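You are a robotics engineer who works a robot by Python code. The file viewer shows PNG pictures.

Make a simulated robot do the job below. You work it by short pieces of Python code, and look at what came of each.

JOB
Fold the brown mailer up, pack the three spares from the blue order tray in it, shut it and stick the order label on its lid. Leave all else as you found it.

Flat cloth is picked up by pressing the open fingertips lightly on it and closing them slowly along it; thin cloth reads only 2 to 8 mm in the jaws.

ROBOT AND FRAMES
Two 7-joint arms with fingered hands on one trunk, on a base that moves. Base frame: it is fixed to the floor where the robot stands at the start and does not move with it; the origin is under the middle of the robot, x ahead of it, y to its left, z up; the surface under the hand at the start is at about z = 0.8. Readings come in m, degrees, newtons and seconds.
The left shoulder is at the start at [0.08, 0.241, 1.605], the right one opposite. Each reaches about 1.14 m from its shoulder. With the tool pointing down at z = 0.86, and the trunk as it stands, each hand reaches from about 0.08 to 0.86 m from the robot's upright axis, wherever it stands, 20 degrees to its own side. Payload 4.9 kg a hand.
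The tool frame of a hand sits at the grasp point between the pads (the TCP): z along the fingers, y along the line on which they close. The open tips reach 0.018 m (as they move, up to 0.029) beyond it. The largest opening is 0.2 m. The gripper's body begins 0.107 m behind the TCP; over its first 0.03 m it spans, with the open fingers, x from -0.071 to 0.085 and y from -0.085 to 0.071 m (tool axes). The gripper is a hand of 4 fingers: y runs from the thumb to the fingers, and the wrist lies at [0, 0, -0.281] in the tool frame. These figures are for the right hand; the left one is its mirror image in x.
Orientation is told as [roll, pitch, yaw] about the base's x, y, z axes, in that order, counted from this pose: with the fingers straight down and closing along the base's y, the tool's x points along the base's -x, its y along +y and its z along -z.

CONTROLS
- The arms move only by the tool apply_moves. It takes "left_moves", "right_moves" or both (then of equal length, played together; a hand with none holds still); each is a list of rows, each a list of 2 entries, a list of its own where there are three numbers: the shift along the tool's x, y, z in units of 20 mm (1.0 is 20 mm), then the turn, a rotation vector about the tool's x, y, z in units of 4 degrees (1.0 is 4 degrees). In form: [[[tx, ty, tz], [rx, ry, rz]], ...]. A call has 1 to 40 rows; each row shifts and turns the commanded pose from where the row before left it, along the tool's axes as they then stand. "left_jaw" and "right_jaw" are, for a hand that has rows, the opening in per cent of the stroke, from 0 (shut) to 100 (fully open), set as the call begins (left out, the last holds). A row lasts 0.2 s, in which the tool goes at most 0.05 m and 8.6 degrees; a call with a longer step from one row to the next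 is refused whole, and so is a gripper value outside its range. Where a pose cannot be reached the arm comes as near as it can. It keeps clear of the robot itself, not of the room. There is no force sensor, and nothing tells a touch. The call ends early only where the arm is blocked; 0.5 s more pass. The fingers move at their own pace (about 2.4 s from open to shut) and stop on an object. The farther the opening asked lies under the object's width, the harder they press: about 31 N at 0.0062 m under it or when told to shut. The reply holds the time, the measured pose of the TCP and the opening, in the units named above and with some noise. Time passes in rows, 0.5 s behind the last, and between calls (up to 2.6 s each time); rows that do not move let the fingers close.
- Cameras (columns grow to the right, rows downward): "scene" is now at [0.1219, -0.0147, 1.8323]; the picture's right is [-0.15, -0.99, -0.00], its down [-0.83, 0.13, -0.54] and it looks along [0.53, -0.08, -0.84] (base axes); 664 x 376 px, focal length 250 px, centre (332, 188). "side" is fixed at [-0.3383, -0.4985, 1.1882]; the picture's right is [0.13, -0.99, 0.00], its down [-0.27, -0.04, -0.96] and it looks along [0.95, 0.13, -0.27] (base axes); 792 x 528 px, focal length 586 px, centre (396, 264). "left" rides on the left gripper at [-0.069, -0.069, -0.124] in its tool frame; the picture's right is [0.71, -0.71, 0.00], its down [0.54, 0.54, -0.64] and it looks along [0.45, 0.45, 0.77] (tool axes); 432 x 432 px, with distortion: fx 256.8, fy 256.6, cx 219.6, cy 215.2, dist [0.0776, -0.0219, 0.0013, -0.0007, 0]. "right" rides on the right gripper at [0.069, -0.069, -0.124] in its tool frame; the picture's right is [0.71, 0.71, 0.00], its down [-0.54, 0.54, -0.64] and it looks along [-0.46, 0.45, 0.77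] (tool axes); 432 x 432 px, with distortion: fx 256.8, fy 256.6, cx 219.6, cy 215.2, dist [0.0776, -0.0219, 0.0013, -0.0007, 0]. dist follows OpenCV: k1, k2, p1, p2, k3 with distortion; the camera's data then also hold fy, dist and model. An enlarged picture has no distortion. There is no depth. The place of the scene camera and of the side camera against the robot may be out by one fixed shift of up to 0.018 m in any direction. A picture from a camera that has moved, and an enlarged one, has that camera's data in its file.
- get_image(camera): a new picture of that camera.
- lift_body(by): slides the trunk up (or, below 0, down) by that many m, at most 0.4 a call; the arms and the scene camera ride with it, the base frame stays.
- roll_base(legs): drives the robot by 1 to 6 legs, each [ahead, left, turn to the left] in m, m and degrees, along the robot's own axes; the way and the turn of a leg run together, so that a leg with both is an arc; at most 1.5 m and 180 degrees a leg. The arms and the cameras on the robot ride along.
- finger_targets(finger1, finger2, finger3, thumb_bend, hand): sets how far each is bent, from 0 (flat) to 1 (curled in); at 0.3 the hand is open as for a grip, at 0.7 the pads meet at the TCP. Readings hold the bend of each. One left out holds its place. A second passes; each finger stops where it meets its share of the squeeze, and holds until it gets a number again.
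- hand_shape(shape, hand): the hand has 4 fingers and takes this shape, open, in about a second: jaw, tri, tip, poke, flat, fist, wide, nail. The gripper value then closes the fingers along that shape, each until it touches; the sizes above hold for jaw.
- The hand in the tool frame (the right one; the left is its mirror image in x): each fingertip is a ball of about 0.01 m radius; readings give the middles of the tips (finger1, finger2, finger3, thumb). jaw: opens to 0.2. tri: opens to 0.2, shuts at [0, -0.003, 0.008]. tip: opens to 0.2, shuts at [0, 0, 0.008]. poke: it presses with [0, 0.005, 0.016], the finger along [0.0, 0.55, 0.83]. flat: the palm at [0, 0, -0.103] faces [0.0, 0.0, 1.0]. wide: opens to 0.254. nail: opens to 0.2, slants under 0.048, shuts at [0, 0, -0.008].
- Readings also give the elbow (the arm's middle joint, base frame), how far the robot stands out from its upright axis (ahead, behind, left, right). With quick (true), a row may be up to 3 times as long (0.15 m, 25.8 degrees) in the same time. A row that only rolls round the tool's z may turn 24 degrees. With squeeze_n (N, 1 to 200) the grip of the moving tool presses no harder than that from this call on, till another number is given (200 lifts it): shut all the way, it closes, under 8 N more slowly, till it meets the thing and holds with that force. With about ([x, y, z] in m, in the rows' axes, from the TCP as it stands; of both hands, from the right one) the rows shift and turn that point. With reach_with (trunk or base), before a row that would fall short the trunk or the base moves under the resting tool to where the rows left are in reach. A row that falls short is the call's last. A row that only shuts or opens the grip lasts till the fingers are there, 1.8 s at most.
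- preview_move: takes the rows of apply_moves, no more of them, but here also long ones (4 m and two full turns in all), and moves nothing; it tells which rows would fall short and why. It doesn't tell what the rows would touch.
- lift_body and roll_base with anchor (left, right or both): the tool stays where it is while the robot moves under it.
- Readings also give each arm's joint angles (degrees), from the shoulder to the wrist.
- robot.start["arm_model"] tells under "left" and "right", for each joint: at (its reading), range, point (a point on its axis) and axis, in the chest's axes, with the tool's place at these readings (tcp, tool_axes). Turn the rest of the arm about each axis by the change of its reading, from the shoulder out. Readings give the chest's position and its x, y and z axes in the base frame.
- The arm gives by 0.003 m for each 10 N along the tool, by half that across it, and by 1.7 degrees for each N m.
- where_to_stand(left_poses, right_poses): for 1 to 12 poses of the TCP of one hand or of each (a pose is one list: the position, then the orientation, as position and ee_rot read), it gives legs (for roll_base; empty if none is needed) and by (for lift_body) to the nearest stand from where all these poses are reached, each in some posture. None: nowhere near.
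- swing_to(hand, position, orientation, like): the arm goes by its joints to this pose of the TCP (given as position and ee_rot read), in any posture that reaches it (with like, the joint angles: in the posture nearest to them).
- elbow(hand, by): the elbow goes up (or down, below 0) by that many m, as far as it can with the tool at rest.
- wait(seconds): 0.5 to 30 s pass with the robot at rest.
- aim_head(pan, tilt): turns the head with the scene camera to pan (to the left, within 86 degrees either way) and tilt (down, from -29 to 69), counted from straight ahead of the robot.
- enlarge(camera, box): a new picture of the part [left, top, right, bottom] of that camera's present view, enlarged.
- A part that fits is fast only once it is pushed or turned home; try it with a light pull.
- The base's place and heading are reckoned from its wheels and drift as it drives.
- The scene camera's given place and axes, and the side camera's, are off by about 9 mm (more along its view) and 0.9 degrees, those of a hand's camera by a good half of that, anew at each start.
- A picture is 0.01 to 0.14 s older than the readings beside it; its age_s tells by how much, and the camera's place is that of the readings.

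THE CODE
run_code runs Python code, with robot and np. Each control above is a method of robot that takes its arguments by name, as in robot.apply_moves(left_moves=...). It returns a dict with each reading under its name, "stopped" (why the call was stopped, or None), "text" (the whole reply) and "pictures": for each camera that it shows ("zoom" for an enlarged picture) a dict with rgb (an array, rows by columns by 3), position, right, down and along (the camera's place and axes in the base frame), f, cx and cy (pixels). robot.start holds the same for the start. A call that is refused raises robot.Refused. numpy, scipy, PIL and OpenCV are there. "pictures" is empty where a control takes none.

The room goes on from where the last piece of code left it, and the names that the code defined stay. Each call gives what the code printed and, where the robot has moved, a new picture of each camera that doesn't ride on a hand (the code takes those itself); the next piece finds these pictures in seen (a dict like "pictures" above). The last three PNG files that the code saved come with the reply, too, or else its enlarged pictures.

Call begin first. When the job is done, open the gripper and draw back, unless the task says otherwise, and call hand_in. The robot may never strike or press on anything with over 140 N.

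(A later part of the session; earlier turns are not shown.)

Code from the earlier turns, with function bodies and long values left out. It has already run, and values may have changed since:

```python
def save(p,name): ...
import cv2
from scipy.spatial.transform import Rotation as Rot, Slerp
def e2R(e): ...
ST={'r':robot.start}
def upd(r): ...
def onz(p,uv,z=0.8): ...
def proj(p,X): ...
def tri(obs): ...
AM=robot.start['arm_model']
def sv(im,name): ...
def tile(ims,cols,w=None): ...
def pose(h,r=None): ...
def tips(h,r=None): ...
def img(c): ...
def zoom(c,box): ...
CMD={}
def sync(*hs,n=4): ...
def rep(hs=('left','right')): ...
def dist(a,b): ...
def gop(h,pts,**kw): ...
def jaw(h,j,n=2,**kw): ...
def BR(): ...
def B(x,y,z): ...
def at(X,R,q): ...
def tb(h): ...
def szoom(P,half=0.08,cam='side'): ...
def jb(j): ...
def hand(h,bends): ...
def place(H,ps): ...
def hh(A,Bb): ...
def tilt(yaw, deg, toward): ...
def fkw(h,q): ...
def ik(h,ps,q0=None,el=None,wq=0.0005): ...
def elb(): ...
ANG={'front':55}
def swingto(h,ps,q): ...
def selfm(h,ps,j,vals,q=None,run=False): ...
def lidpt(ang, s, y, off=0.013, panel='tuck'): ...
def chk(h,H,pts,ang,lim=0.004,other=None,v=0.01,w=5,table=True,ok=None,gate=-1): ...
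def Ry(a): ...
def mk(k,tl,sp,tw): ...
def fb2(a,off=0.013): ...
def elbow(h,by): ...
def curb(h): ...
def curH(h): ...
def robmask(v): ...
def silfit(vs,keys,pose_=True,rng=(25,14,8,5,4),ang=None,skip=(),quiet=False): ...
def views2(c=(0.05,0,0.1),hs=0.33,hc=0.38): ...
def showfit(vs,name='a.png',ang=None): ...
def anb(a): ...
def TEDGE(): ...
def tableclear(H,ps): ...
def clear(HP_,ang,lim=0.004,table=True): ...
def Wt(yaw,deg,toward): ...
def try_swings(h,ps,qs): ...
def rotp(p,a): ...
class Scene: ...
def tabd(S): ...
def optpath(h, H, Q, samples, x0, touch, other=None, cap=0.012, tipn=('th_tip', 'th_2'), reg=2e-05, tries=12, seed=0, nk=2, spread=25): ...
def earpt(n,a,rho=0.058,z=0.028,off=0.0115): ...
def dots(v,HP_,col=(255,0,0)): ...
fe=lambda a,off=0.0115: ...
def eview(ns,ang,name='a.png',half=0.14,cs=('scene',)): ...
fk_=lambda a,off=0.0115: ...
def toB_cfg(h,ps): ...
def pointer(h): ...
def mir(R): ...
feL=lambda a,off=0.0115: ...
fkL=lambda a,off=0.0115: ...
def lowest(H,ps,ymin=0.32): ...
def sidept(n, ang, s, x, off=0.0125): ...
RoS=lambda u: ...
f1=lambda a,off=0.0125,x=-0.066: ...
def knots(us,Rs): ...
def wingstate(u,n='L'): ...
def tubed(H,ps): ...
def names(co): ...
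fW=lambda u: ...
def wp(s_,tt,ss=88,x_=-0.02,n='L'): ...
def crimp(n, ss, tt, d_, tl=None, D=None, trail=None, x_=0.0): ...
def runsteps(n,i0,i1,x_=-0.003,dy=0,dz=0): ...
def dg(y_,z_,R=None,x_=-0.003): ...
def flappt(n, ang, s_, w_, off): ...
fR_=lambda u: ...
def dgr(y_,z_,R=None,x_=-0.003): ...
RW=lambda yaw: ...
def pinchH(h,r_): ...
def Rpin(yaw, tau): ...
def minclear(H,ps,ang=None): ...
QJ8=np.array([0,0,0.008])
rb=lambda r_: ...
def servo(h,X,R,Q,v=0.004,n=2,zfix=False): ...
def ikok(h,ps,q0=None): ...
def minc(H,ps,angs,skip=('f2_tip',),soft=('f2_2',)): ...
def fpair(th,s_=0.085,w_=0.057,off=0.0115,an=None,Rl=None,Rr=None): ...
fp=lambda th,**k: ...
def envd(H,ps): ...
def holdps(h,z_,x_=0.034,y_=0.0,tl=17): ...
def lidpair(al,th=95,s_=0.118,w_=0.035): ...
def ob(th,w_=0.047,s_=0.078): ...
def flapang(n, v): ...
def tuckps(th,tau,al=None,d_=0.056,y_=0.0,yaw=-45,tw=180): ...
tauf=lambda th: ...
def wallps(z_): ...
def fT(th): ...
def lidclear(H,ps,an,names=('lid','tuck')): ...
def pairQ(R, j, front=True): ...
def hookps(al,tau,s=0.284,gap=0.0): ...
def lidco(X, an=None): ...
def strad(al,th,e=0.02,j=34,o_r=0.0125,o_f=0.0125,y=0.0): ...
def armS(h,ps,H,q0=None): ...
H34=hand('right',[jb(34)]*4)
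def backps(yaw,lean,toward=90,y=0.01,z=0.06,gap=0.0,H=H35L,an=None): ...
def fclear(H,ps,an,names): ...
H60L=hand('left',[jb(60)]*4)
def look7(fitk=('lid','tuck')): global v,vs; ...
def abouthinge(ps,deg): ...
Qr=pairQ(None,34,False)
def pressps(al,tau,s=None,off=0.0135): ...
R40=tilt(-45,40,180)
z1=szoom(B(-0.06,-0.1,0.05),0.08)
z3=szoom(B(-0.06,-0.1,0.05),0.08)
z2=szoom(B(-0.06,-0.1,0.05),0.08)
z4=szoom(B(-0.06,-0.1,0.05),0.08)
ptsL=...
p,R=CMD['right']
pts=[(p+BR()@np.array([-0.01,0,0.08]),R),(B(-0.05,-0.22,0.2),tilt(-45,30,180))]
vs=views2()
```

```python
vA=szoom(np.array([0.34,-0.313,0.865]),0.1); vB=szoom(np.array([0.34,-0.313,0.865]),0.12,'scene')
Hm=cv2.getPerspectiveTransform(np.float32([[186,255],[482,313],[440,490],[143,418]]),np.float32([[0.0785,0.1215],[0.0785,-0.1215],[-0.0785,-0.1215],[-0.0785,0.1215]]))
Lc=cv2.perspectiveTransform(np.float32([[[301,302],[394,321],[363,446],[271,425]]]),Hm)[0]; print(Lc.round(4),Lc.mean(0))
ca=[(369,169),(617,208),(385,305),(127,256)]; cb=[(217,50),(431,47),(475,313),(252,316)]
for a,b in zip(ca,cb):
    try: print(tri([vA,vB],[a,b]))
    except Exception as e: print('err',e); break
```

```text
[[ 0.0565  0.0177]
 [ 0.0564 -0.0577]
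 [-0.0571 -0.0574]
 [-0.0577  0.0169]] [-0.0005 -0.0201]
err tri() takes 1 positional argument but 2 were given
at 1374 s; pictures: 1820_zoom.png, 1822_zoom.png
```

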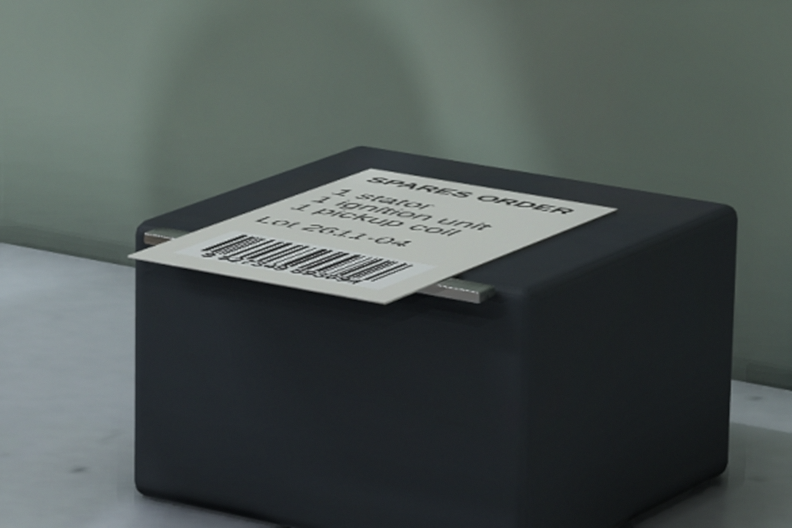

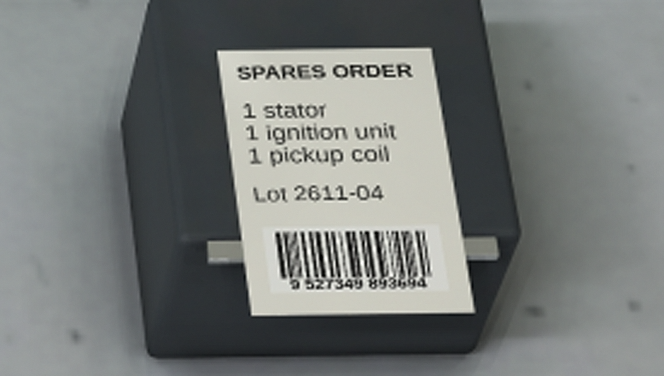

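```python
LC=[]
for a,b in zip(ca,cb):
    X,e=tri([(vA,a),(vB,b)]); LC.append(X); print(X.round(4),np.round(e,4))
LC=np.array(LC); print(np.linalg.norm(LC-np.roll(LC,1,0),axis=1).round(4))
zL=LC[:,2].mean()
print('bar',tri([(vA,(480,291)),(vB,(499,259))]), onz(vB,(208,262),zL).round(4), onz(vB,(499,259),zL).round(4), 'body',onz(vB,(185,240),zL).round(4),onz(vB,(515,238),zL).round(4))
def RWt(yaw,deg,toward=180):
    t=np.radians(toward); return Rot.from_rotvec(np.radians(deg)*np.array([-np.sin(t),np.cos(t),0])).as_matrix()@e2R([0,0,yaw])
Xg=(LC[2]+LC[3])/2+np.array([0.01,0,0])
for yaw in (-45,45,-135,135):
    for tl in (60,72,80):
        ps=at(Xg,RWt(yaw,tl),QJ8); pb=at(B(-0.047,-0.02,0.12),tilt(yaw,tl,180),QJ8)
        Sx=place(hand('right',[jb(15)]*4),ps); i=(Sx[0][:,2]-Sx[0][:,3]).argmin()
        print(yaw,tl,ikok('right',ps),ikok('right',pb),'low',Sx[1][i],round(Sx[0][i,2]-Sx[0][i,3],3))
print({k:v for k,v in ST['r'].items() if 'chest' in k or 'stands' in k or 'out' in k})
```

```text
[ 0.3909 -0.275   0.8754] [0.0012 0.0012]
[ 0.3895 -0.3506  0.876 ] [0.0012 0.0012]
[ 0.2763 -0.3494  0.8751] [0.0012 0.0012]
[ 0.2775 -0.2737  0.8753] [0.0009 0.0009]
[0.1135 0.0757 0.1132 0.0757]
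bar (array([ 0.2991, -0.3616,  0.875 ]), [0.00047631876742029554, 0.00047631876742028047]) [ 0.3009 -0.262   0.8755] [ 0.2993 -0.3618  0.8755] body [ 0.3104 -0.2552  0.8755] [ 0.3079 -0.3687  0.8755]
-45 60 (np.False_, 2, array([ -10.,   27.,   47.,   29.,   90.,  -17., -170.])) (np.True_, 28, array([-79., -19.,  16.,  85., -64., -49.,  51.])) low cam 0.032
-45 72 (np.False_, 9, array([  2.,  30.,  31.,  11., -45.,  32., -31.])) (np.True_, 10, array([-97., -19.,  23.,  75., -79., -59.,  72.])) low cam -0.004
-45 80 (np.False_, 9, array([ -2.,  30.,  57.,  11., -66.,  40., -32.])) (np.True_, 2, array([-105.,  -16.,   27.,   65.,  -87.,  -66.,   83.])) low cam -0.026
45 60 (np.False_, 2, array([-105.,  -16.,   90.,   65.,  -21.,   -8.,  -93.])) (np.True_, 13, array([-94., -21.,  24.,  85., -60., -55., -35.])) low f1_2 0.049
45 72 (np.False_, 2, array([-105.,  -15.,   90.,   61., -126.,   -8.,   11.])) (np.True_, 4, array([-103.,  -20.,   26.,   75.,  -76.,  -61.,  -17.])) low f1_1 0.037
45 80 (np.False_, 2, array([-105.,  -14.,   90.,   58., -146.,  -15.,   29.])) (np.True_, 2, array([-105.,  -16.,   27.,   65.,  -87.,  -66.,   -7.])) low f1_1 0.028
-135 60 (np.True_, 24, array([-14.,  33.,  76.,  26.,  72., -24., -89.])) (np.True_, 34, array([-67., -18.,  10.,  85., -66., -45., 138.])) low f3_2 0.049
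-135 72 (np.False_, 9, array([  -2.,   32.,   68.,   11.,  100.,  -35., -118.])) (np.True_, 48, array([-15., -18., -22.,  75.,  66.,  33., -14.])) low f3_1 0.037
-135 80 (np.False_, 9, array([  -2.,   30.,   57.,   11.,  114.,  -40., -122.])) (np.True_, 53, array([-37., -13., -11.,  65.,  63.,  48.,  -3.])) low f3_1 0.028
135 60 (np.False_, 2, array([-105.,  -17.,   88.,   65.,  -33.,   -8., -170.])) (np.True_, 33, array([ 35., -33., -36.,  85.,  67.,   2.,  48.])) low f2_2 0.049
135 72 (np.False_, 2, array([-105.,  -15.,   90.,   61., -126.,   -8.,  -79.])) (np.True_, 49, array([-32., -17., -12.,  75.,  76.,  39.,  73.])) low f2_1 0.037
135 80 (np.False_, 2, array([-105.,  -14.,   90.,   58., -146.,  -15.,  -61.])) (np.True_, 53, array([-45., -13.,  -6.,  65.,  67.,  50.,  86.])) low f2_1 0.028
{"right joints allow a turn about the tool's z of": [220.0, -200.0], 'stands out': [0.59, 0.3, 0.426, 0.51], 'chest position': [0.2049, 0.2577, 1.6993], 'chest axes': [[0.8744, -0.4852, -0.0017], [0.4852, 0.8744, 0.0], [0.0014, -0.0008, 1.0]]}
at 1374 s; pictures: none, as the robot has not moved
```

```python
rng_=np.random.default_rng(1)
def sols(h,ps,n=14):
    rg=np.array(AM[h]['range'],float); out=[]
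    for i in range(n):
        q0=np.array([rng_.uniform(-70,40),rng_.uniform(-30,40),rng_.uniform(-50,60),rng_.uniform(40,110),rng_.uniform(-130,130),rng_.uniform(-70,70),rng_.uniform(-130,130)])
        q,d,el=ik(h,ps,q0); mg=np.minimum(q-rg[:,0],rg[:,1]-q).min()
        if d[0]<0.001 and d[1]<0.3 and mg>12: out.append((round(mg),q.round(0).astype(int).tolist(),el.round(2).tolist()))
    return sorted(out,reverse=True)
print(ST['r']['right_joint angles'], elb())
for dz in (0.12,):
  for yaw in (45,-135):
    ps=at(Xg+[0,0,dz],RWt(yaw,74),QJ8); pb=at(B(-0.047,-0.02,0.12+dz),tilt(yaw,72,180),QJ8)
    print(dz,yaw,'label'); [print('   ',s) for s in sols('right',ps)[:6]]
    print(dz,yaw,'box'); [print('   ',s) for s in sols('right',pb)[:6]]
```

```text
left elbow W [-0.525  0.283  1.256]
right elbow W [-0.551 -0.425  1.295]
[-62.4, -30.2, 34.8, 114.2, 2.3, -61.8, -15.3] None
0.12 45 label
    (55, [4, 11, 4, 57, -54, 10, -84], [-0.35, -0.26, 1.27])
    (55, [1, 11, 7, 57, -57, 11, -82], [-0.35, -0.26, 1.27])
    (55, [-3, 11, 13, 57, -61, 11, -80], [-0.35, -0.25, 1.27])
    (55, [-6, 11, 17, 57, -64, 12, -79], [-0.35, -0.25, 1.27])
    (55, [-10, 12, 23, 57, -67, 13, -77], [-0.35, -0.24, 1.27])
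    (55, [-10, 12, 23, 57, -67, 13, -77], [-0.35, -0.24, 1.27])
0.12 45 box
    (43, [-51, -23, -1, 99, -79, -45, -42], [-0.57, -0.35, 1.27])
    (43, [-60, -23, 3, 99, -77, -49, -41], [-0.55, -0.37, 1.27])
    (42, [-45, -24, -5, 99, -81, -42, -43], [-0.58, -0.34, 1.27])
    (41, [-24, -25, -16, 99, -87, -33, -44], [-0.63, -0.29, 1.28])
    (41, [-29, -25, -13, 99, -86, -35, -44], [-0.62, -0.31, 1.28])
    (39, [-9, -27, -23, 99, -93, -26, -44], [-0.65, -0.25, 1.29])
0.12 -135 label
    (55, [30, 12, -33, 57, -9, 7, 61], [-0.36, -0.29, 1.27])
    (55, [29, 12, -31, 57, -13, 7, 64], [-0.36, -0.29, 1.27])
    (55, [-11, 12, 24, 57, -68, 13, 104], [-0.35, -0.24, 1.27])
    (55, [-20, 13, 38, 57, -75, 15, 107], [-0.35, -0.23, 1.27])
    (55, [-20, 13, 38, 57, -76, 15, 107], [-0.35, -0.23, 1.27])
    (55, [-23, 13, 42, 57, 103, -16, -72], [-0.34, -0.22, 1.27])
0.12 -135 box
    (40, [-16, -26, -19, 99, 90, 29, -45], [-0.64, -0.28, 1.28])
    (40, [-19, -26, -18, 99, 91, 31, -45], [-0.63, -0.28, 1.28])
    (36, [-27, -25, -14, 99, -86, -35, 136], [-0.62, -0.3, 1.28])
    (36, [-30, -25, -13, 99, -85, -36, 136], [-0.61, -0.31, 1.28])
    (34, [-57, -23, 2, 99, -78, -48, 138], [-0.56, -0.36, 1.27])
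    (33, [-58, -23, 2, 99, -78, -48, 139], [-0.55, -0.36, 1.27])
at 1374 s; pictures: none, as the robot has not moved
```

```python
r=upd(robot.lift_body(by=-0.13,anchor='both')); print(r['stopped'],r['chest position']); sync('left','right',n=1)
H15=hand('right',[jb(18)]*4)
pts=[(B(-0.05,-0.2,0.2),tilt(0,45,180)),(B(-0.05,-0.12,0.19),tilt(45,60,180)),at(B(-0.047,-0.02,0.17),tilt(45,72,180),QJ8)]
chk('right',H15,pts,ANG,lim=0.02,other=curH('left'),ok=())
q=None
for p_ in pts:
    o=ikok('right',p_,q); q=o[2]; print(o)
gop('right',pts,v=0.02,w=7,jaw=18); elb()
```

```text
None [0.2046, 0.2579, 1.5722]
chk {} (174, 'f3_1', 'f1_1')
(np.True_, 18, array([-77., -43.,  36., 129., -11., -61., -37.]))
(np.True_, 15, array([-92., -42.,  27., 122., -42., -64., -53.]))
(np.True_, 10, array([-97., -30.,  22., 108., -63., -68., -42.]))
right p [-0.0601 -0.0196  0.9744] e [-65.  -42.4  77.1] err mm [2.2 4.2 1.9] deg [ 0.2  0.2 -0.3] w 0.0369 q [-86.9, -27.6, 17.4, 109.2, -65.3, -63.8, -45.6]
left elbow W [-0.5    0.274  1.125]
right elbow W [-0.478 -0.421  1.155]
at 1382 s; pictures: scene, side
```

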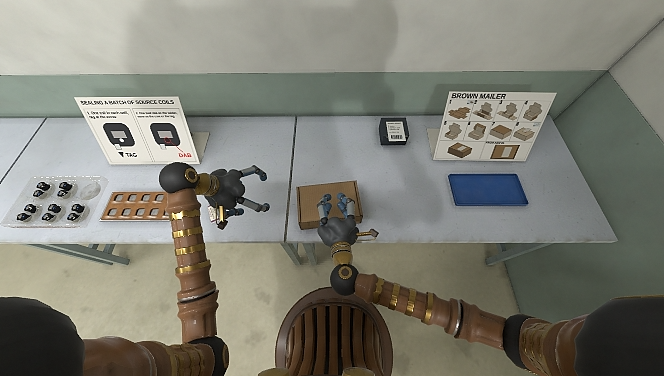

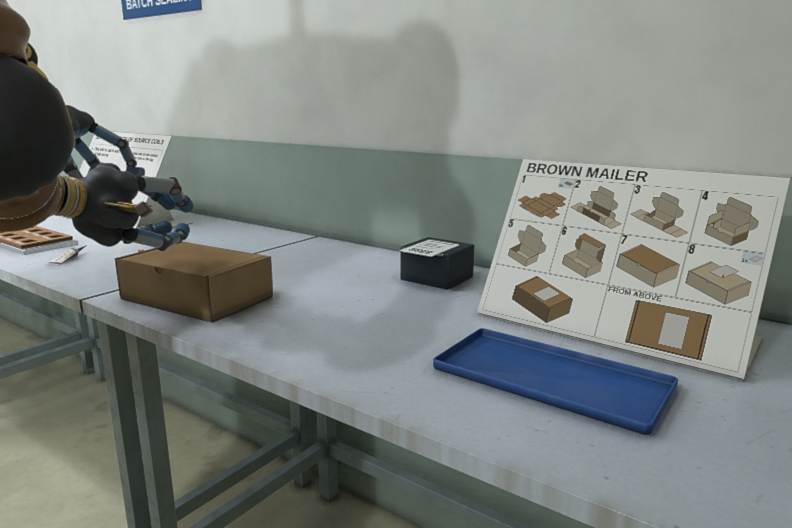

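```python
yawL=-0.8
Rp=RWt(45+yawL,78,180+yawL)
Xedge=(LC[2]+LC[3])/2; print(Xedge)
way=[at([0.0,-0.15,0.99],RWt(45,72),QJ8),at([0.06,-0.31,0.96],RWt(45,72),QJ8),at([0.16,-0.312,0.92],RWt(45,75),QJ8),at(Xedge+[-0.05,0,0.008],Rp,QJ8),at(Xedge+[0.01,0,0.0],Rp,QJ8)]
q=None
for p_ in way:
    o=ikok('right',p_,q); q=o[2]; print(o,envd(H15,p_))
```

```text
[ 0.2769 -0.3115  0.8752]
(np.True_, 23, array([-84., -37.,  26., 114., -59., -57., -44.])) {'card': np.float64(0.407), 'sign': np.float64(0.76), 'disp': np.float64(0.301), 'tube': np.float64(0.52), 'cap': np.float64(0.54)}
(np.True_, 19, array([-83., -47.,  37., 105., -60., -41., -31.])) {'card': np.float64(0.25), 'sign': np.float64(0.883), 'disp': np.float64(0.226), 'tube': np.float64(0.672), 'cap': np.float64(0.667)}
(np.True_, 10, array([-97., -39.,  51.,  87., -68., -35., -21.])) {'card': np.float64(0.171), 'sign': np.float64(0.858), 'disp': np.float64(0.118), 'tube': np.float64(0.666), 'cap': np.float64(0.649)}
(np.True_, 2, array([-105.,  -24.,   75.,   68.,  -98.,  -23.,   -4.])) {'card': np.float64(0.129), 'sign': np.float64(0.845), 'disp': np.float64(0.046), 'tube': np.float64(0.661), 'cap': np.float64(0.644)}
(np.False_, 2, array([-105.,  -16.,   90.,   69., -111.,  -10.,   -4.])) {'card': np.float64(0.106), 'sign': np.float64(0.842), 'disp': np.float64(-0.01), 'tube': np.float64(0.663), 'cap': np.float64(0.643)}
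at 1382 s; pictures: none, as the robot has not moved
```

```python
chk('right',H15,way[:2],ANG,lim=0.02,ok=())
gop('right',way[:2],v=0.02,w=6); elb()
r=upd(robot.elbow(hand='right',by=-0.12)); print(r['stopped'],r['right_joint angles']); elb(); sync('right',n=1)
q=None
for p_ in way[2:]:
    o=ikok('right',p_,q); q=o[2]; print(o)
```

```text
chk {} 
right p [ 0.0524 -0.3095  0.9635] e [-65.1 -42.5  72.5] err mm [0.1 0.5 1. ] deg [ 0.3  0.1 -0.2] w 0.0369 q [-83.5, -47.3, 36.4, 106.3, -59.4, -42.0, -31.2]
left elbow W [-0.5    0.277  1.124]
right elbow W [-0.493 -0.552  1.241]
None [-15.8, -24.7, 16.4, 106.1, 12.6, -10.4, -140.7]
left elbow W [-0.5    0.276  1.121]
right elbow W [-0.617 -0.295  1.146]
(np.True_, 29, array([ -40.,  -12.,   38.,   87.,   16.,   -2., -143.]))
(np.True_, 66, array([-23.,   2.,  32.,  68., -49.,  12., -90.]))
(np.True_, 53, array([-17.,  12.,  32.,  55., -54.,  17., -92.]))
at 1390 s; pictures: scene, side
```

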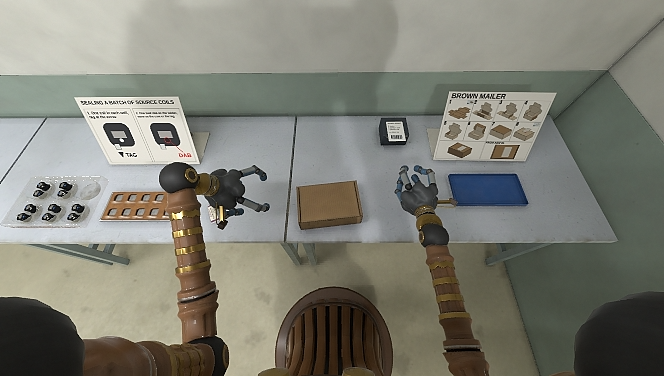

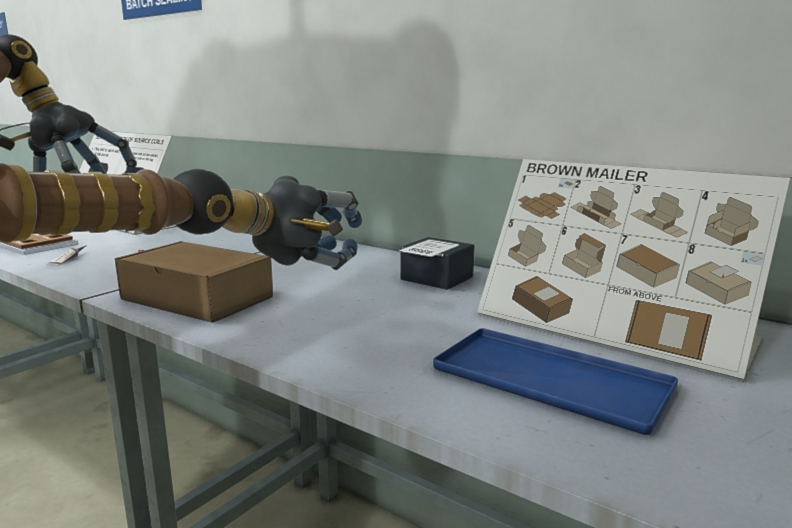

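```python
gop('right',way[2:3],v=0.012,w=4); gop('right',way[3:4],v=0.01,w=4); elb()
v=img('right'); im=np.asarray(v['rgb']).astype('uint8').copy()
cv2.polylines(im,[np.round(proj(v,LC)*16).astype('int32')],True,(0,255,0),1,cv2.LINE_AA,4)
sv(cv2.resize(im,None,fx=2,fy=2,interpolation=cv2.INTER_CUBIC),'a.png')
save(szoom(Xedge,0.1),'b.png')
print(tips('right'))
```

```text
right p [ 0.1532 -0.311   0.9218] e [-69.4 -43.   75.7] err mm [ 1.   1.  -0.3] deg [-0.1 -0.1  0.1] w 0.0369 q [-38.4, -12.7, 36.6, 87.3, 15.8, -2.1, -143.3]
right p [ 0.2185 -0.313   0.8842] e [-73.3 -43.7  77.4] err mm [-0.6 -1.5 -0.7] deg [-0.1 -0.  -0.1] w 0.0369 q [-96.7, -7.4, 93.1, 69.1, 11.0, 8.5, -138.1]
left elbow W [-0.503  0.273  1.122]
right elbow W [-0.432 -0.302  1.124]
[[ 0.2225 -0.3323  0.8641]
 [ 0.2231 -0.293   0.8638]
 [ 0.2309 -0.2934  0.9009]
 [ 0.23   -0.3328  0.9018]]
at 1396 s; pictures: scene, side, a.png, b.png
```

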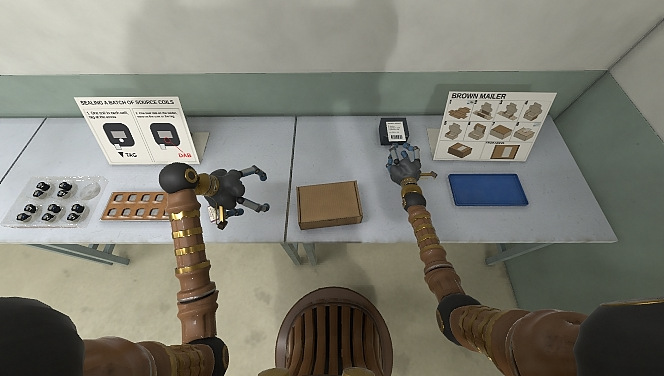

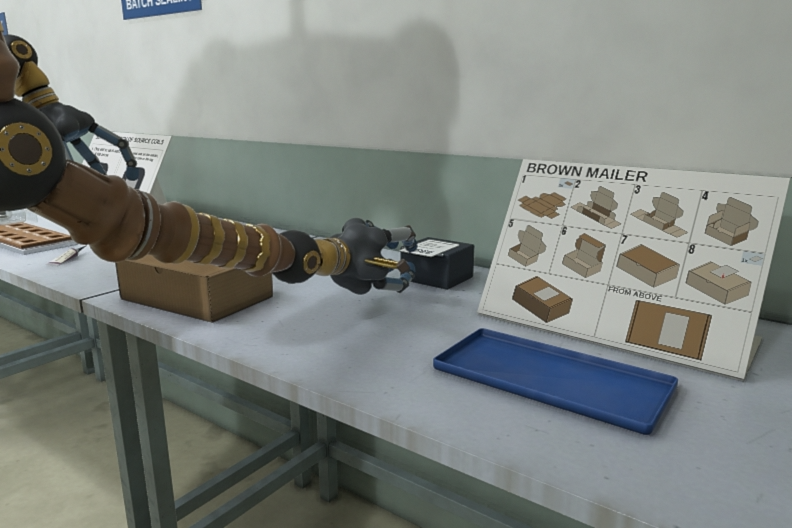

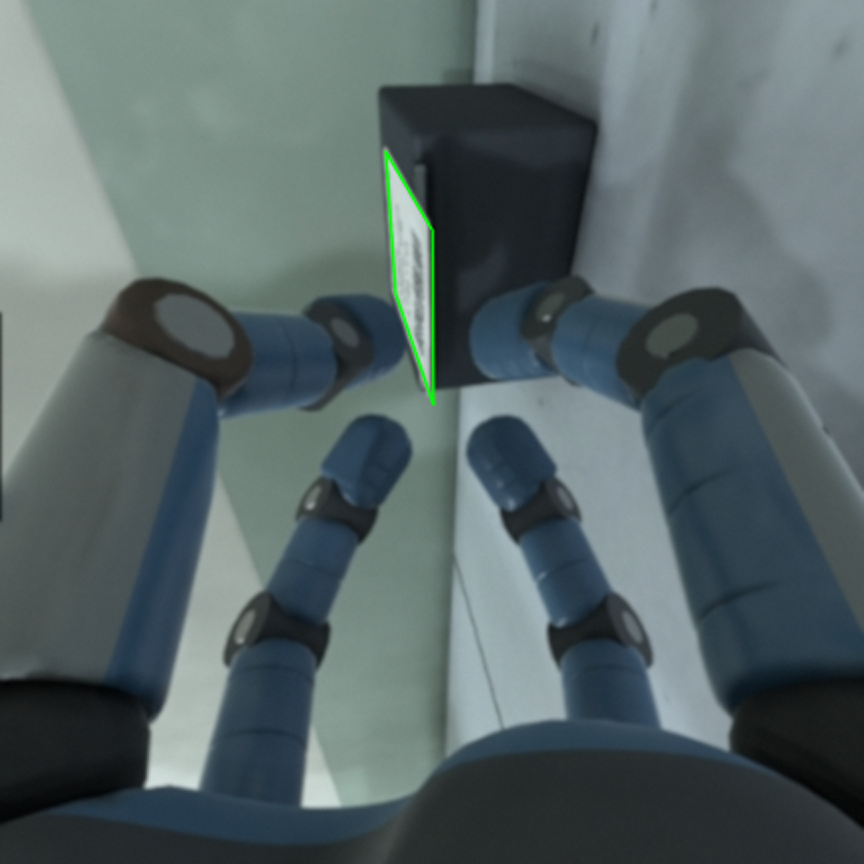

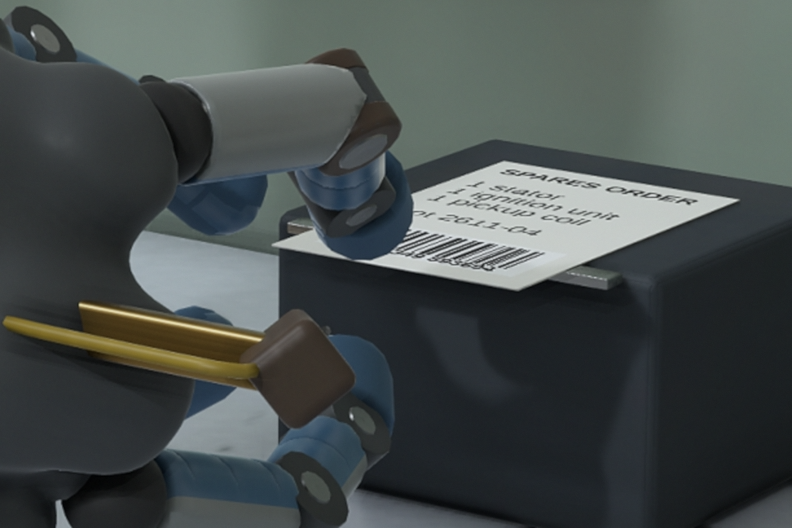

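```python
c_=CMD['right']
try:
    r=upd(robot.elbow(hand='right',by=-0.03)); print(r['stopped'],r['right_joint angles']); elb()
except robot.Refused as e: print(e)
print(dist(pose('right'),c_))
```

```text
None [-96.7, -7.4, 93.2, 69.1, 11.1, 8.5, -138.1]
left elbow W [-0.503  0.273  1.122]
right elbow W [-0.432 -0.302  1.124]
(np.float64(0.00168717942714114), np.float64(0.10022861150930164))
at 1397 s; pictures: scene, side
```

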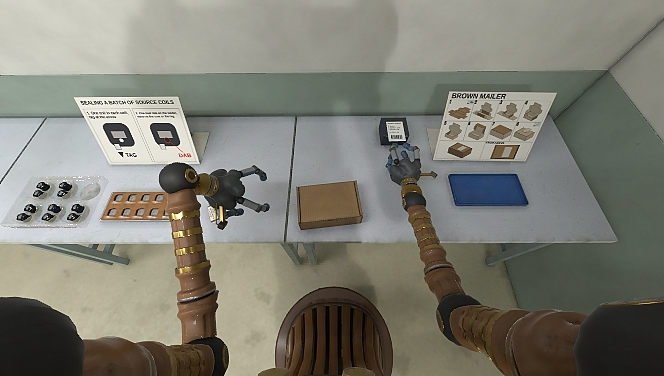

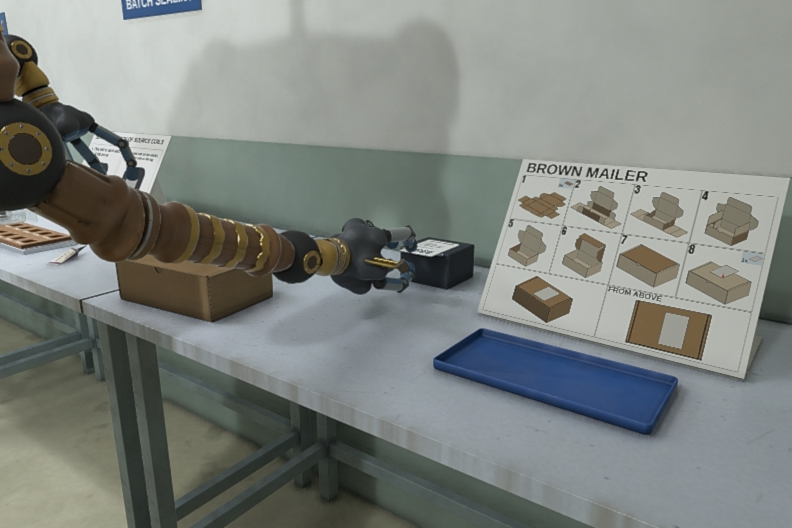

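```python
pA=at([0.19,-0.312,0.93],RWt(45,76),QJ8); gop('right',[pA],v=0.01,w=3)
q0=np.array(ST['r']['right_joint angles'])
pB=at([0.21,-0.312,0.93],Rp,QJ8)
for like in ([0,3,0,75,0,6,-135],[20,3,-20,75,20,6,-150],[-15,3,15,75,-20,6,-115]):
    q1_,d,el=ik('right',pB,like)
    tr=np.array([fkw('right',q0+(q1_-q0)*t)[0] for t in np.linspace(0,1,21)])
    print(q1_.round(0),el.round(3),tr.min(0).round(3),tr.max(0).round(3), 'final',ikok('right',way[4],q1_))
```

```text
right p [ 0.1821 -0.3128  0.9328] e [-70.8 -43.3  76.8] err mm [-0.2 -0.8  0.9] deg [-0.1 -0.2  0.2] w 0.0369 q [-50.6, -10.3, 48.4, 85.1, 10.6, -2.0, -137.8]
[ -3.  -3.  10.  80. -86.   7. -50.] [-0.462 -0.252  1.12 ] [ 0.177 -0.314  0.932] [ 0.202 -0.309  0.935] final (np.True_, 53, array([-18.,  12.,  34.,  55., -55.,  17., -92.]))
[ -64.   -8.   62.   80.   17.    1. -145.] [-0.465 -0.299  1.123] [ 0.179 -0.312  0.932] [ 0.202 -0.311  0.935] final (np.True_, 53, array([-13.,  12.,  27.,  55., -50.,  16., -95.]))
[-20.  -3.  25.  80. -84.   6. -51.] [-0.463 -0.259  1.12 ] [ 0.179 -0.316  0.932] [ 0.202 -0.311  0.937] final (np.True_, 53, array([-25.,  14.,  44.,  55., -62.,  19., -88.]))
at 1399 s; pictures: scene, side
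```

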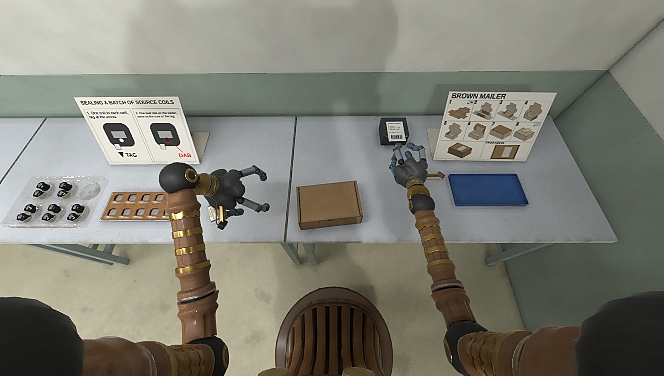

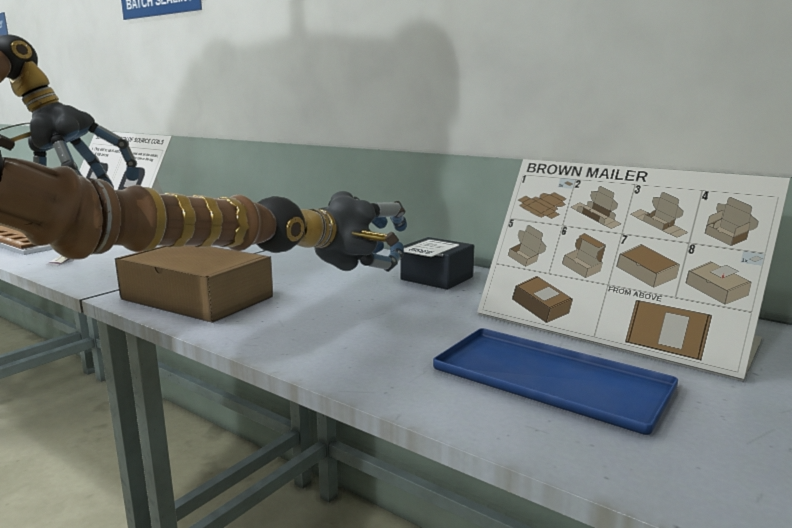

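```python
q0=np.array(ST['r']['right_joint angles'])
pB=at([0.232,-0.312,0.895],Rp,QJ8)
q1_,d,el=ik('right',pB,[0,4,8,68,-45,11,-92])
tr=np.array([fkw('right',q0+(q1_-q0)*t)[0] for t in np.linspace(0,1,21)])
print(q1_.round(0),el.round(3),tr.min(0).round(3),tr.max(0).round(3))
assert tr[:,0].max()<0.24 and tr[:,2].min()>0.88
swingto('right',pB,q1_); rep(('right',))
gop('right',[at(Xedge+[-0.022,0,0.002],Rp,QJ8)],v=0.006,w=3)
def lookL(Lc=None,half=0.07):
    v=img('right'); im=np.asarray(v['rgb']).astype('uint8').copy()
    im=cv2.resize(im,None,fx=2,fy=2,interpolation=cv2.INTER_CUBIC)
    if Lc is not None:
        for u in proj(v,Lc): cv2.circle(im,tuple(int(round(a)) for a in u*2+0.5),2,(0,255,0),-1)
    sv(im[60:588,160:700],'a.png'); return v
lookL(LC); print(tips('right').mean(0))
```

```text
[  1.   2.   7.  70. -51.  10. -86.] [-0.426 -0.252  1.123] [ 0.178 -0.312  0.897] [ 0.224 -0.304  0.935]
right [-18.3, 1.1, 26.2, 70.9, -50.8, 9.8, -86.9] [-0.43 -0.25  1.12]
right p [ 0.2244 -0.3119  0.8956] e [-73.6 -43.6  77.5] err mm [ 0.2  0.  -1.1] deg [-0.2 -0.2 -0.2] w 0.0369 q [-18.3, 1.1, 26.2, 70.9, -50.8, 9.8, -86.9]
right p [ 0.2472 -0.3116  0.8782] e [-73.6 -43.6  77.5] err mm [ 0.2 -0.2 -0.7] deg [-0.2 -0.2 -0.2] w 0.0369 q [-17.7, 6.0, 28.8, 62.9, -47.1, 13.8, -94.0]
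[ 0.2554 -0.3115  0.8767]
at 1404 s; pictures: scene, side, a.png
```

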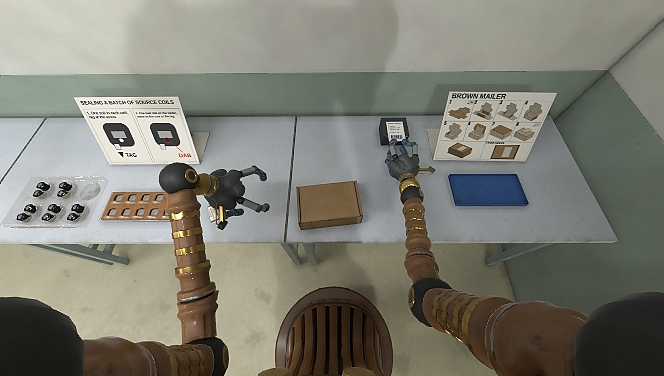

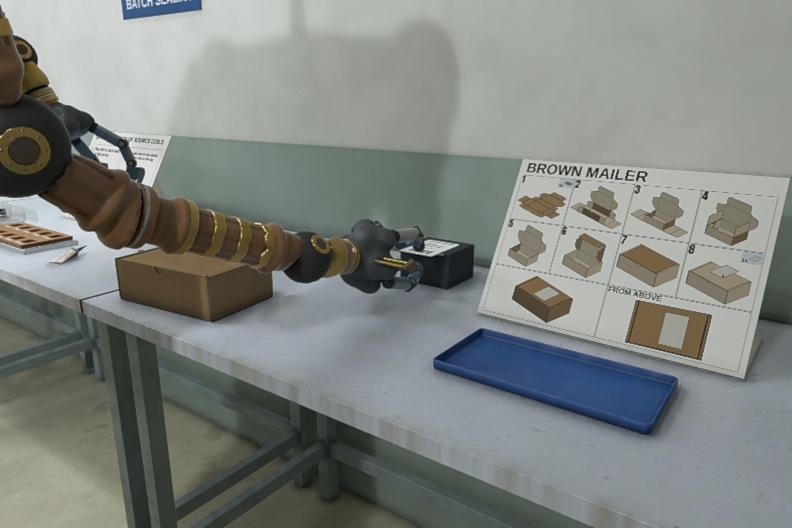

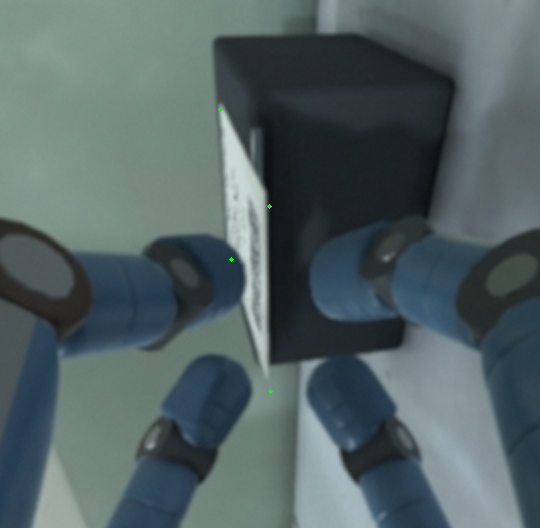

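```python
gop('right',[at(Xedge+[0.009,0,0.0],Rp,QJ8)],v=0.004,w=3)
Tp=tips('right'); print(Tp.round(4))
zs=[zoom('right',[140,110,300,270]),szoom(Xedge,0.07,'scene'),szoom(Xedge,0.06)]
ims=[]
for z in zs:
    im=np.asarray(z['rgb']).astype('uint8').copy()
    for u in proj(z,LC): cv2.circle(im,tuple(int(round(a)) for a in u),2,(0,255,0),-1)
    for u,t in zip(proj(z,Tp),Tp): cv2.circle(im,tuple(int(round(a)) for a in u),int(0.01*z['f']/((t-z['position'])@z['along'])),(255,0,0),1)
    ims.append(im)
sv(cv2.resize(ims[0],None,fx=1.5,fy=1.5),'a.png'); sv(ims[1],'b.png'); sv(ims[2],'c.png')
```

```text
right p [ 0.2782 -0.3105  0.8774] e [-73.6 -43.6  77.3] err mm [0.2 0.9 0.5] deg [-0.2 -0.2 -0.4] w 0.0369 q [-15.5, 10.8, 29.0, 57.2, -49.2, 15.5, -94.9]
[[ 0.2822 -0.3299  0.8573]
 [ 0.283  -0.2906  0.8569]
 [ 0.2907 -0.291   0.8941]
 [ 0.2896 -0.3303  0.8951]]
at 1406 s; pictures: scene, side, a.png, b.png, c.png
```

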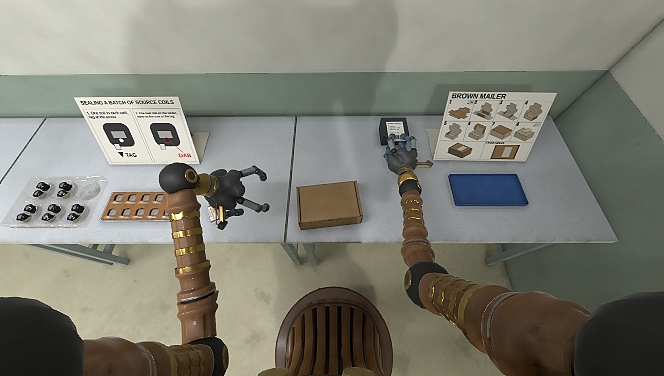

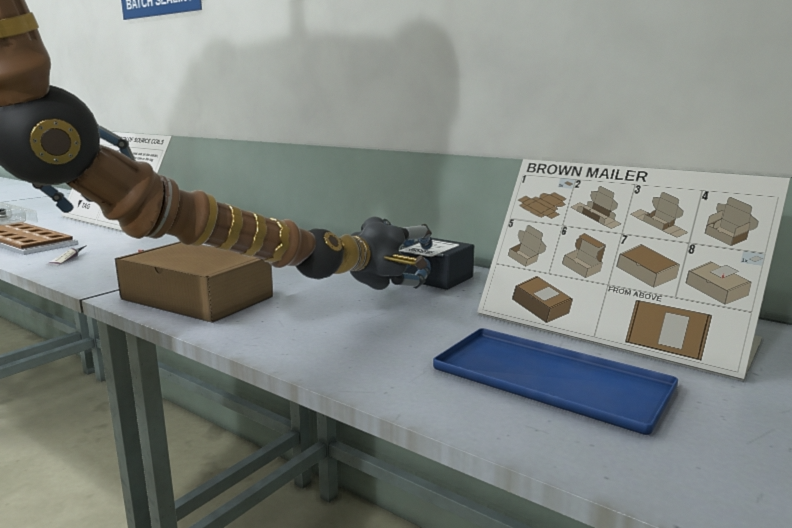

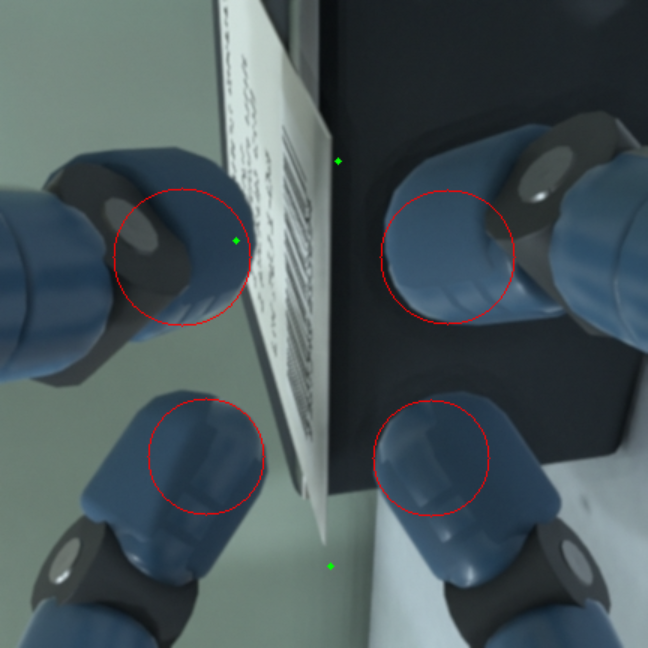

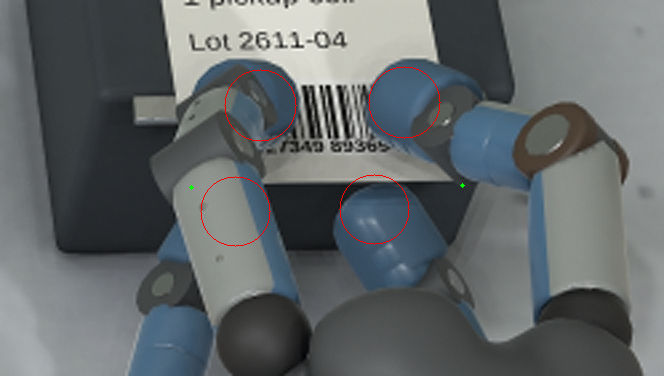

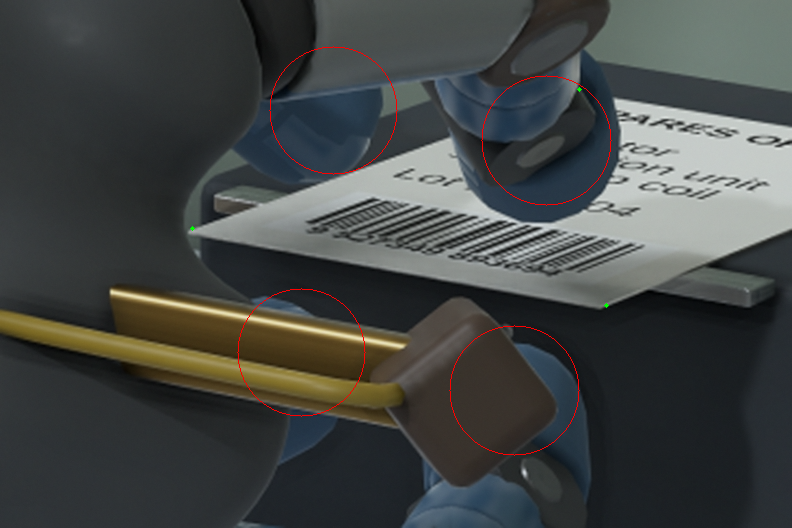

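```python
gop('right',[at(Xedge+[0.0118,-0.001,-0.0005],Rp,QJ8)],v=0.003,w=3)
jaw('right',8,3); 
jaw('right',0,6,squeeze_n=14); rep(('right',)); print(tips('right').round(4),curb('right'))
def look3(c=None,half=0.09):
    global zs
    c=Xedge+[0.04,0,0] if c is None else c
    zs=[img('right'),szoom(c,half*1.3,'scene'),szoom(c,half)]
    sv(tile([cv2.resize(np.asarray(zs[0]['rgb']).astype('uint8'),(528,528),interpolation=cv2.INTER_CUBIC),np.asarray(zs[2]['rgb']).astype('uint8')],2),'a.png'); save(zs[1],'b.png')
look3()
```

```text
right p [ 0.2803 -0.3122  0.8763] e [-73.4 -43.6  77.3] err mm [-0.6  0.3 -0.1] deg [-0.2 -0.1 -0.2] w 0.0369 q [-14.8, 11.3, 28.8, 56.5, -49.8, 15.9, -94.7]
right p [ 0.28   -0.3119  0.8767] e [-73.3 -43.7  77.3] err mm [-0.9  0.6  0.3] deg [-0.1 -0.  -0.2] w 0.0175 q [-14.5, 11.2, 28.3, 56.7, -50.3, 15.5, -93.9]
[[ 0.2826 -0.3195  0.8684]
 [ 0.2822 -0.3038  0.8674]
 [ 0.2856 -0.3048  0.8841]
 [ 0.2852 -0.3201  0.8841]] [0.71, 0.6900000000000001, 0.71, 0.6900000000000001]
at 1410 s; pictures: scene, side, a.png, b.png
```

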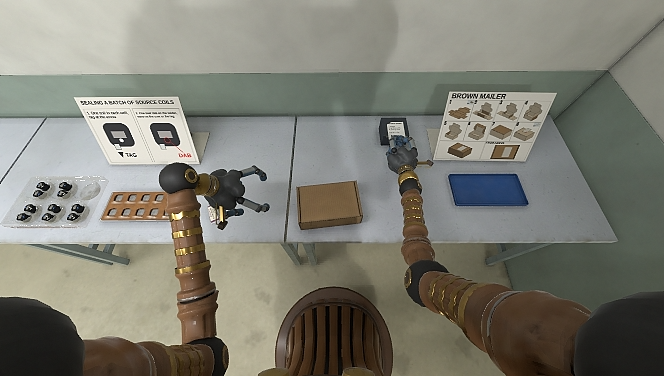

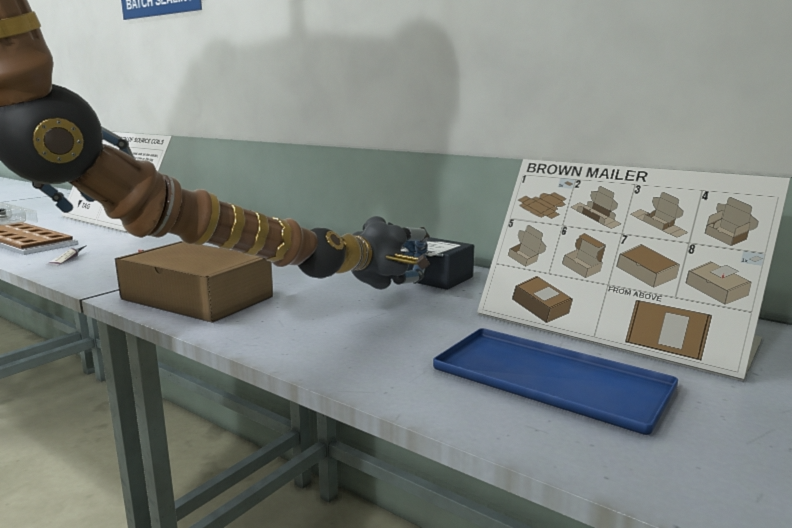

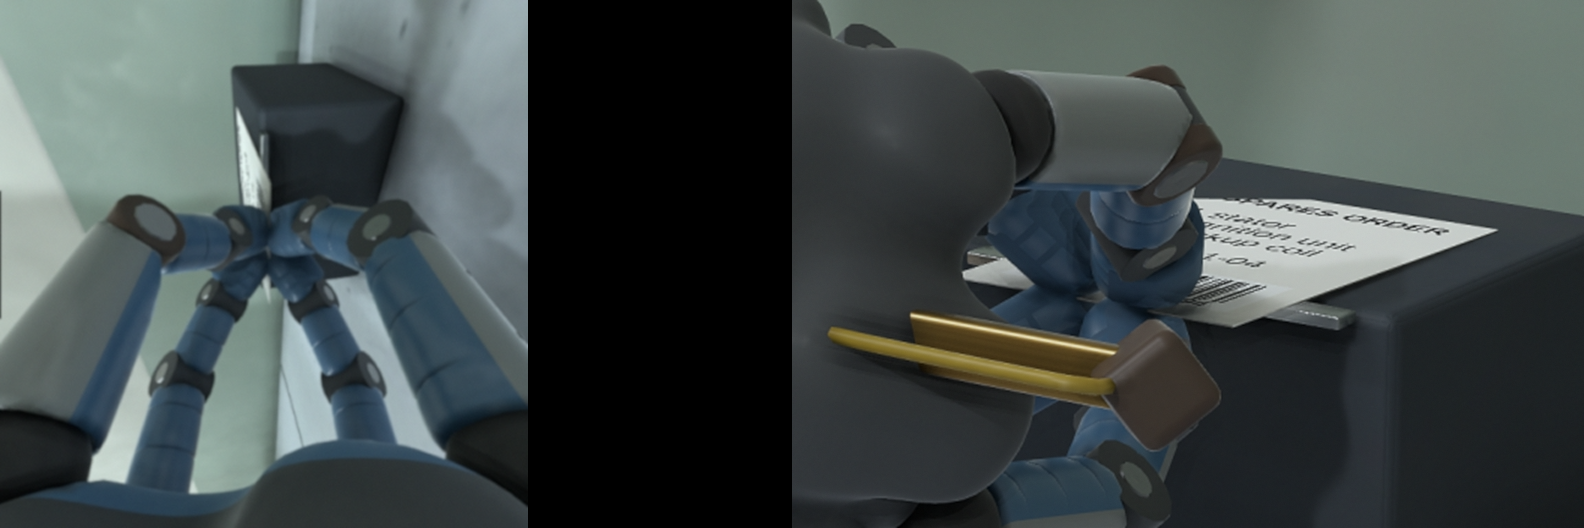

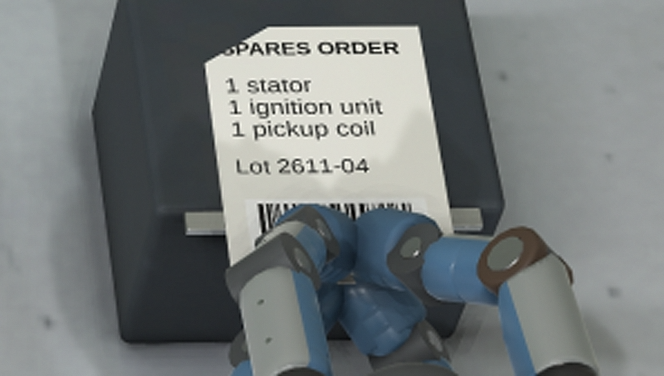

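```python
jaw('right',0,4); rep(('right',)); print(curb('right'))
Xp=CMD['right'][0]+CMD['right'][1]@QJ8
gop('right',[at(Xp+[0,0,0.003],RWt(45+yawL,83,180+yawL),QJ8),at(Xp+[-0.001,0,0.010],RWt(45+yawL,84,180+yawL),QJ8)],v=0.0015,w=1.5)
print(curb('right'))
look3()
```

```text
right p [ 0.28   -0.3119  0.8767] e [-73.3 -43.7  77.3] err mm [-0.9  0.6  0.3] deg [-0.1 -0.  -0.2] w 0.0175 q [-14.5, 11.2, 28.3, 56.7, -50.3, 15.5, -93.9]
[0.71, 0.6900000000000001, 0.71, 0.6900000000000001]
right p [ 0.2795 -0.3118  0.8843] e [-81.2 -44.5  83. ] err mm [-0.2  0.7 -1.3] deg [-0.2  0.3  0. ] w 0.0175 q [-18.0, 13.0, 35.4, 52.1, -41.4, 24.3, -105.9]
[0.71, 0.6900000000000001, 0.71, 0.6900000000000001]
at 1413 s; pictures: scene, side, a.png, b.png
```

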